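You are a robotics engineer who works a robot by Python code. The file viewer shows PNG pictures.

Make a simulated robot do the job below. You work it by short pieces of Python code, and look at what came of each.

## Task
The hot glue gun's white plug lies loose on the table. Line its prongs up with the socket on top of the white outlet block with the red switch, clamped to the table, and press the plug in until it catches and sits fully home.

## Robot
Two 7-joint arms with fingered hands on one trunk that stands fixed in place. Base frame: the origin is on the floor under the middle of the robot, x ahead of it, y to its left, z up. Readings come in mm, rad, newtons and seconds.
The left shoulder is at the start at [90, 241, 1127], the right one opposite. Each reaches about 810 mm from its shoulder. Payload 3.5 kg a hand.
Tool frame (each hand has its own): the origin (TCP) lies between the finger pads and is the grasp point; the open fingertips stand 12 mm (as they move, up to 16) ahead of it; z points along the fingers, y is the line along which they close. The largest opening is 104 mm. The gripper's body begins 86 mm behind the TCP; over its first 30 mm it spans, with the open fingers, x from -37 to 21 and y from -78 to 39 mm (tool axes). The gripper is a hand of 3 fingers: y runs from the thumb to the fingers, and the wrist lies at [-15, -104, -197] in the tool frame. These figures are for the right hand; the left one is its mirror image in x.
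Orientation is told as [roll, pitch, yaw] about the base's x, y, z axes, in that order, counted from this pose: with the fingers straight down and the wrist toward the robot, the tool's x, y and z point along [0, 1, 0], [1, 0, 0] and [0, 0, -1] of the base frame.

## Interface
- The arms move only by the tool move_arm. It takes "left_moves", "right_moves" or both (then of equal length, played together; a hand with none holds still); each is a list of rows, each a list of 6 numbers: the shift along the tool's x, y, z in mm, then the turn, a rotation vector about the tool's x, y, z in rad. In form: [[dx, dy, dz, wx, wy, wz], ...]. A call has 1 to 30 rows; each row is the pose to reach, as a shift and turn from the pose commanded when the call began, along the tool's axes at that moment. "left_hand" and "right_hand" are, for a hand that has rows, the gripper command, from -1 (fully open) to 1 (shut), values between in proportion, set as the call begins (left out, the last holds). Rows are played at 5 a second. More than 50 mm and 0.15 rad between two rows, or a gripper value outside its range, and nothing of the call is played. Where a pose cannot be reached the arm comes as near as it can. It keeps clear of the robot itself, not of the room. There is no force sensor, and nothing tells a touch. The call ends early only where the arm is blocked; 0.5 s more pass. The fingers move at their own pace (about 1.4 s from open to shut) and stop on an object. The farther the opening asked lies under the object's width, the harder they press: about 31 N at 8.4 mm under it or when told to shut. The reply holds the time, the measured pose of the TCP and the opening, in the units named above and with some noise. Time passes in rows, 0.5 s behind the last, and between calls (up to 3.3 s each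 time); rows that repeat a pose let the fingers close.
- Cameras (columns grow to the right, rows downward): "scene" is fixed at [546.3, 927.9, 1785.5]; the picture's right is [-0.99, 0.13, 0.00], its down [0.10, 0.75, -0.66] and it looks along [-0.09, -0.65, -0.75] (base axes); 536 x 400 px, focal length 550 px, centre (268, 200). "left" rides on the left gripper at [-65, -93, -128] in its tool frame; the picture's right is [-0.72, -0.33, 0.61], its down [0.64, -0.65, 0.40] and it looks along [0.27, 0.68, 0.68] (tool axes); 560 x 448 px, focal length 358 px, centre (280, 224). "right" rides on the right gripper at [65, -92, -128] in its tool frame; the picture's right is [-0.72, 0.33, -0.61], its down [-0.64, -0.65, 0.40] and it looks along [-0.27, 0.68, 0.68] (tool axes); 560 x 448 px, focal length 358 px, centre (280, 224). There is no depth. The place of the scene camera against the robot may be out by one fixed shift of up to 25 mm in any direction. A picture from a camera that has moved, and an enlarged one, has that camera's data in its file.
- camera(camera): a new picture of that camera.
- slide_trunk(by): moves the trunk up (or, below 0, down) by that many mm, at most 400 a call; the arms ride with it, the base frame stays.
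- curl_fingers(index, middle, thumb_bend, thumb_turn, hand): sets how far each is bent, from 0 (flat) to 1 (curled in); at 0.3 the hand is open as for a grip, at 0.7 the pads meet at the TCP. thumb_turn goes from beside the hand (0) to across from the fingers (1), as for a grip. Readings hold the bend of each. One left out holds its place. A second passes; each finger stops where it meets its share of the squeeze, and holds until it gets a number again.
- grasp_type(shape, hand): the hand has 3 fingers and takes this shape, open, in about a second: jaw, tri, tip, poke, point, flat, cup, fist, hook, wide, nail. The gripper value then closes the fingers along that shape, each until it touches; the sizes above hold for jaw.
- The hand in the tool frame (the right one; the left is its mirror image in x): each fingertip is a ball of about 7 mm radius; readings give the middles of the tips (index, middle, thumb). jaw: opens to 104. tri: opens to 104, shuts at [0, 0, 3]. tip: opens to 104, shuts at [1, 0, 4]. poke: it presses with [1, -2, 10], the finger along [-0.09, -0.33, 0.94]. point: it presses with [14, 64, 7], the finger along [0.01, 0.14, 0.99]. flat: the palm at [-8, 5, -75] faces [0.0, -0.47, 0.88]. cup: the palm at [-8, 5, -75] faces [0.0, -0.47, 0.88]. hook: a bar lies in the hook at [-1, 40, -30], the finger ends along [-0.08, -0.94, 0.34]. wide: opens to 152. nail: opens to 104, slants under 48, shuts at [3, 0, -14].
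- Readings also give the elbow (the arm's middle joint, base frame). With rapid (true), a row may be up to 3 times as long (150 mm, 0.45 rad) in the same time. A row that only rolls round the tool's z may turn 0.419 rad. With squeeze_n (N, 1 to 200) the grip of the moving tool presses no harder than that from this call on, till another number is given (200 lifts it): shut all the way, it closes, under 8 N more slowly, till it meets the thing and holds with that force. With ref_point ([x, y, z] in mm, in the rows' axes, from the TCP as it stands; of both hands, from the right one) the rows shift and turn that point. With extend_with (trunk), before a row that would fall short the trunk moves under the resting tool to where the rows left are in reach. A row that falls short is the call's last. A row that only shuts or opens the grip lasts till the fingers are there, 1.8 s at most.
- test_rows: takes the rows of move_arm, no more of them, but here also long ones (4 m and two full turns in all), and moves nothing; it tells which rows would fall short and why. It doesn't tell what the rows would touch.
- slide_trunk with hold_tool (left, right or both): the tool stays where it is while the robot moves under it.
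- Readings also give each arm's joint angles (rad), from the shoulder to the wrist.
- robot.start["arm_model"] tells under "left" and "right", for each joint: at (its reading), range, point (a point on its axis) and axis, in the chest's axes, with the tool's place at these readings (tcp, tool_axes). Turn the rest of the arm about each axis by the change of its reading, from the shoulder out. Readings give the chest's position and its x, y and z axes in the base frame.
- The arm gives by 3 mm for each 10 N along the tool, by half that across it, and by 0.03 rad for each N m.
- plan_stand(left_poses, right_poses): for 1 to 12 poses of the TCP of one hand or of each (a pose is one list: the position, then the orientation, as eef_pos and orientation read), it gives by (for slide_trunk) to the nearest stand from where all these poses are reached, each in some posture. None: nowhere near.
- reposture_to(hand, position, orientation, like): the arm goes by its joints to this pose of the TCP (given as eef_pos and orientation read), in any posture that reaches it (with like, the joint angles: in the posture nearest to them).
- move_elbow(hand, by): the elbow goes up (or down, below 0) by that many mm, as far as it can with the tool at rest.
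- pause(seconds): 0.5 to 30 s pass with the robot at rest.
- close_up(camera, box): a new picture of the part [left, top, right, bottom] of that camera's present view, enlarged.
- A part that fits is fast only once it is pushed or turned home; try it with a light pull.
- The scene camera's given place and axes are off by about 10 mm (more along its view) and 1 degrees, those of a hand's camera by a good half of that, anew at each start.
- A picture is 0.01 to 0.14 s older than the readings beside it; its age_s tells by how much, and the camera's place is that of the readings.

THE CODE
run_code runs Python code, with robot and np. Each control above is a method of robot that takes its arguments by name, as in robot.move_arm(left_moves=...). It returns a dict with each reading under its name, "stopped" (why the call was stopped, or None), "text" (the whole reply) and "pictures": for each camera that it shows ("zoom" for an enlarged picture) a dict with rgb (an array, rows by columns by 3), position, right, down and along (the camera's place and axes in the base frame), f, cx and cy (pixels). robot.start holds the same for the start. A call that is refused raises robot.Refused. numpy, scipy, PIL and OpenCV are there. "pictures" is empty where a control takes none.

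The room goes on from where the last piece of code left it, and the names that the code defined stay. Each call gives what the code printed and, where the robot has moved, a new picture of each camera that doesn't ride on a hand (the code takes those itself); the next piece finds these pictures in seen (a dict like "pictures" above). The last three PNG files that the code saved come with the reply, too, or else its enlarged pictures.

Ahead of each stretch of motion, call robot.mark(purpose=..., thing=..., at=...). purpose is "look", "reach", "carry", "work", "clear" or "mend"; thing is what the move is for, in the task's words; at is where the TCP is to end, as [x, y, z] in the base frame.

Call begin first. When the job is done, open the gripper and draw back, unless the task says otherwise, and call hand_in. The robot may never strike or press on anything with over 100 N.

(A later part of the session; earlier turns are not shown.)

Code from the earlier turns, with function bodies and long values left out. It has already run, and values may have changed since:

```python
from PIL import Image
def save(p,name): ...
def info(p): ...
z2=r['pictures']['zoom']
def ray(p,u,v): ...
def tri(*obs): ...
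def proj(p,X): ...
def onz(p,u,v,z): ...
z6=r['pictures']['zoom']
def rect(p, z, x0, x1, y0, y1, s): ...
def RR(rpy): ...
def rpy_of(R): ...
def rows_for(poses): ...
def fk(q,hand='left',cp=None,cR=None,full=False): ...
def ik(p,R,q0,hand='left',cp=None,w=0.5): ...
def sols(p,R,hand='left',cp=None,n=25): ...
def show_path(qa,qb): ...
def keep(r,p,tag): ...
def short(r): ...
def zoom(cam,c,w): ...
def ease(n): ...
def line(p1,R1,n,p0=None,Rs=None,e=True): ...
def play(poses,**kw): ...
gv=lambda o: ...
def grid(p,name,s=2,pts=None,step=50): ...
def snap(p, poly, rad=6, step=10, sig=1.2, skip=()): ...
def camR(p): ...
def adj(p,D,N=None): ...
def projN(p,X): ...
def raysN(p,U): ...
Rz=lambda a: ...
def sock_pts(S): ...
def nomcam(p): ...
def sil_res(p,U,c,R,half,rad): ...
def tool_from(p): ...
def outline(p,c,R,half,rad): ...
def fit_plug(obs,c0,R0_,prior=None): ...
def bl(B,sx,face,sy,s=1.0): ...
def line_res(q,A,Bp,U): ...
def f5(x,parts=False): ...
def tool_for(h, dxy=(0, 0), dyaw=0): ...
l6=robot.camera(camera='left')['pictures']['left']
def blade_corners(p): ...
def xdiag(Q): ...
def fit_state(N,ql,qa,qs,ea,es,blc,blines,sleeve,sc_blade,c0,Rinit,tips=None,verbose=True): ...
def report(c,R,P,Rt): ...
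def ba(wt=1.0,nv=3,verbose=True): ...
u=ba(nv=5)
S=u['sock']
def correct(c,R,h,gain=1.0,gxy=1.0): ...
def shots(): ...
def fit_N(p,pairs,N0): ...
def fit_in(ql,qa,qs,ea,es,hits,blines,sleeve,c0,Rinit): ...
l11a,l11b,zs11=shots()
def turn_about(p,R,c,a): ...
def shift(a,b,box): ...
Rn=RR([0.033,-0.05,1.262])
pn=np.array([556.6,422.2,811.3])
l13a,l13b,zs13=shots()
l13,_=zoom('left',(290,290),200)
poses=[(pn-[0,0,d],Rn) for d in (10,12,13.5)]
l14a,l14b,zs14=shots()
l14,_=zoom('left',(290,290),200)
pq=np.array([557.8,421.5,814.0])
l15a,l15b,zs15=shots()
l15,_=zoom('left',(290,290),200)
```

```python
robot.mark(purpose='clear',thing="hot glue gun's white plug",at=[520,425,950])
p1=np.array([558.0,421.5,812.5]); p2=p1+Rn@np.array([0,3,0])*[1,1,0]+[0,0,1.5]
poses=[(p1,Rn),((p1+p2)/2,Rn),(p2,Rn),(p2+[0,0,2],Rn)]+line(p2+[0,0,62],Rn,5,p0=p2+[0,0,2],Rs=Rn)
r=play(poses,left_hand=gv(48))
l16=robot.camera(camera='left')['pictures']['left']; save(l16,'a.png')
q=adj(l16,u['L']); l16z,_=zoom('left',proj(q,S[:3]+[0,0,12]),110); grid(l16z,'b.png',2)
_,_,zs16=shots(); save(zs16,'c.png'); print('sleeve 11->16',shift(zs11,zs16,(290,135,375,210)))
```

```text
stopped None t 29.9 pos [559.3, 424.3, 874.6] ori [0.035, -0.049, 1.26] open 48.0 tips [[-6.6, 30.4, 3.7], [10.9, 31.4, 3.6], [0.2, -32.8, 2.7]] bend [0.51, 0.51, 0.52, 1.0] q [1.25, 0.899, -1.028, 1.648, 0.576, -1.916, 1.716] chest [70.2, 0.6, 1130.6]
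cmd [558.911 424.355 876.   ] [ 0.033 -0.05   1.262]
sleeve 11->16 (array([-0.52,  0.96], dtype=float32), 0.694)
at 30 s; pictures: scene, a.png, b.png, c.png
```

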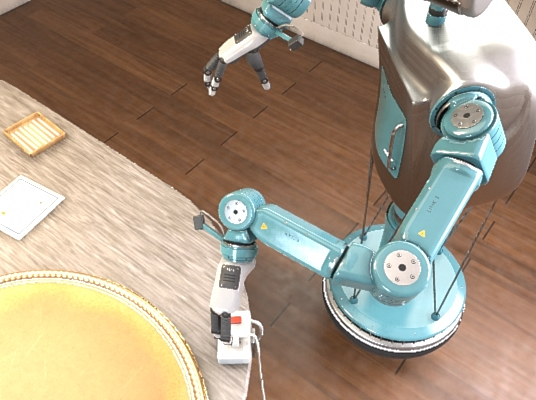

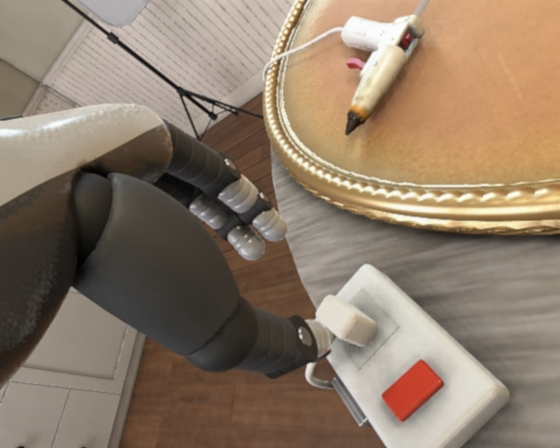

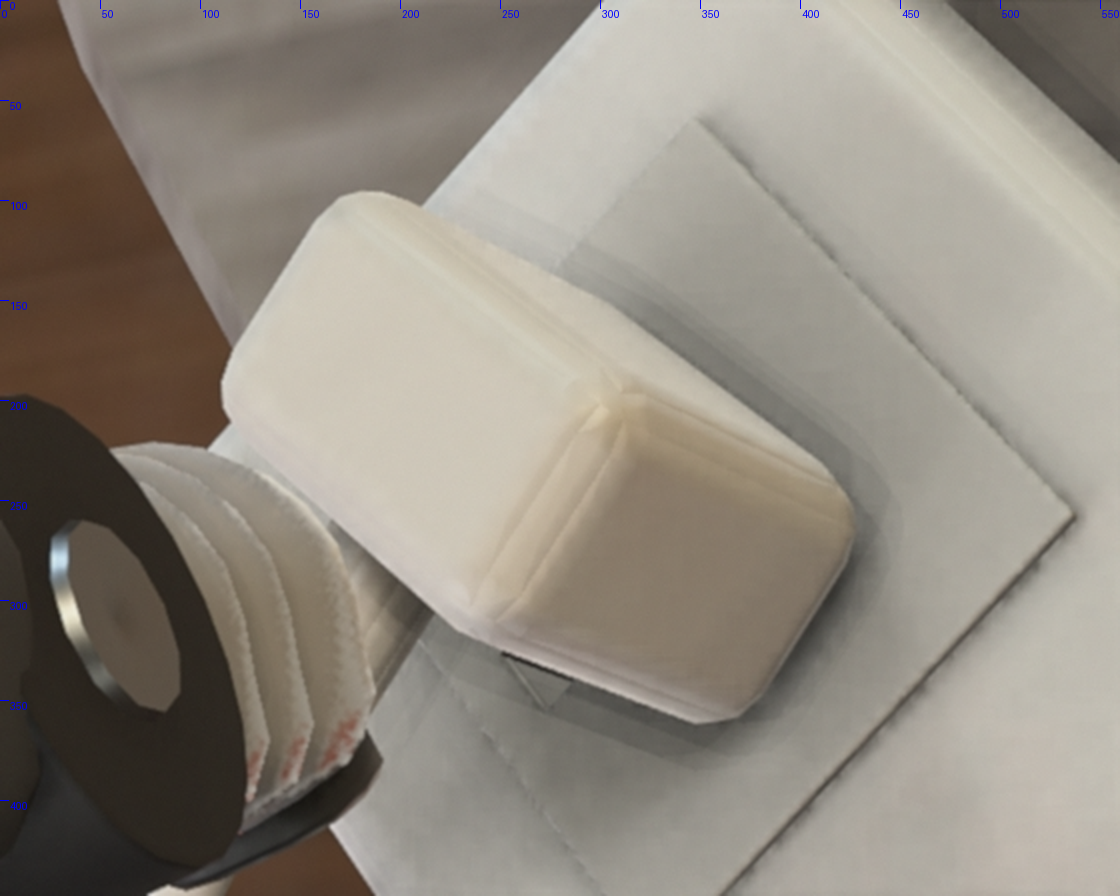

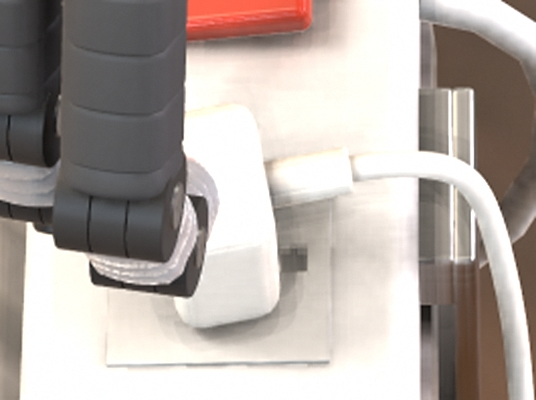

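```python
poses=line([495,400,950],RR([0,0,0.95]),6)
t=robot.test_rows(left_moves=rows_for(poses))['text']; print(t); assert 'every row' in t
robot.mark(purpose='clear',thing="hot glue gun's white plug",at=[495,400,950])
r=play(poses,left_hand=-1.0)
zf=robot.close_up(camera='scene',box=[190,295,290,375])['pictures']['zoom']
Image.fromarray(np.hstack([z2['rgb'],zf['rgb']])).save('a.png')
_,_,zs17=shots(); save(zs17,'b.png'); print('sleeve',shift(zs16,zs17,(290,135,375,210)))
l17=robot.camera(camera='left')['pictures']['left']; save(l17,'c.png')
nz=tri((adj(l6,u['L']),317,124),(adj(l16,u['L']),347,134),(adj(z6,u['L']),362,214)); print('nozzle',nz)
print('nozzle start/now',onz(adj(z6,u['L']),362,214,775),onz(adj(l16,u['L']),347,134,775))
```

```text
every row is in reach
left fingertips at the last pose, as now bent (base frame): [[518.0, 422.0, 946.0], [504.0, 432.0, 946.0], [476.0, 374.0, 947.0]]
stopped None t 31.6 pos [496.5, 398.8, 951.9] ori [0.002, -0.002, 0.953] open 95.4 tips [[-5.5, 58.2, 2.6], [10.5, 58.4, 4.0], [0.1, -59.5, 1.3]] bend [0.32, 0.3, 0.34, 0.97] q [1.279, 1.15, -0.908, 2.086, 0.826, -1.937, 1.587] chest [70.3, 0.6, 1130.6]
cmd [495. 400. 950.] [0.   0.   0.95]
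sleeve (array([-0.2 ,  0.04], dtype=float32), 0.978)
nozzle (array([667.645, 555.284, 784.29 ]), [1.5, 1.2, 0.4])
nozzle start/now [676.931 558.737 775.   ] [670.806 564.555 775.   ]
at 33 s; pictures: scene, a.png, b.png, c.png
```

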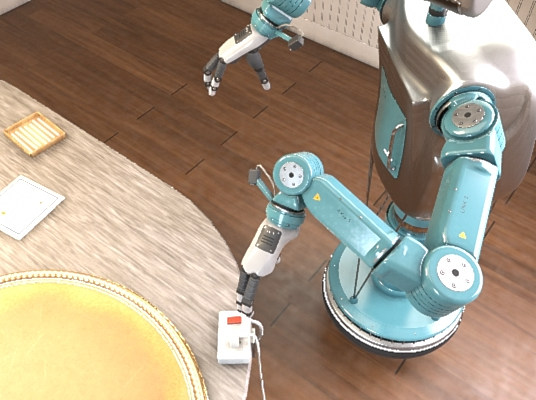

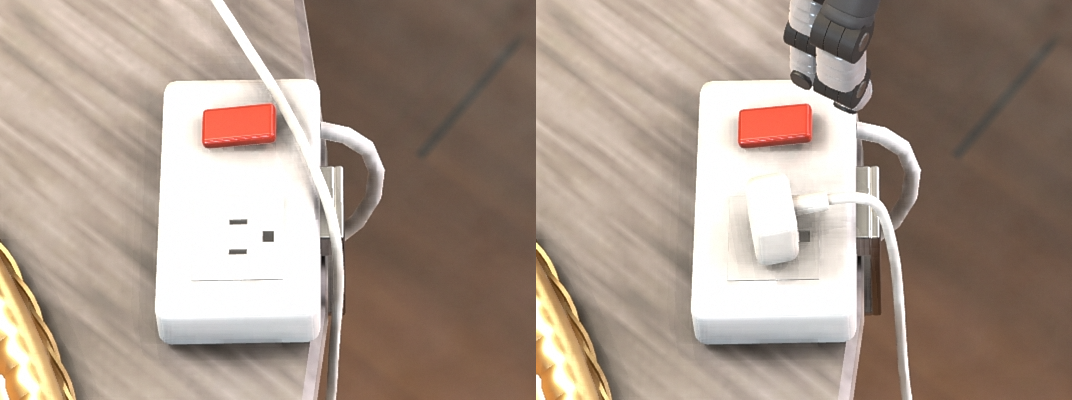

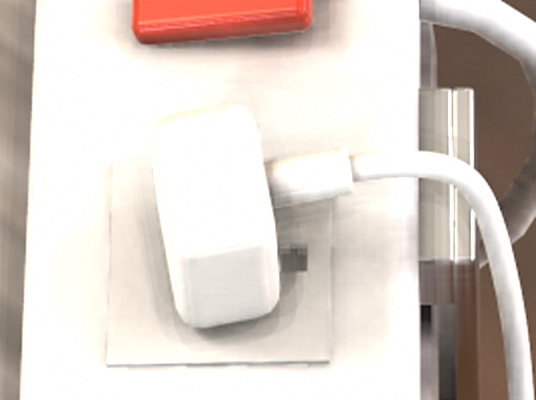

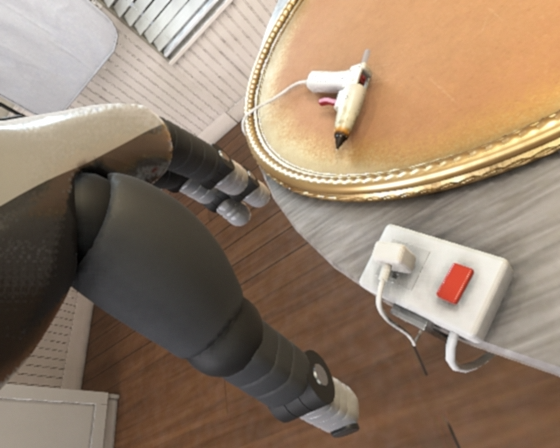

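Request:
hand_in()

```text
Handed in.
```

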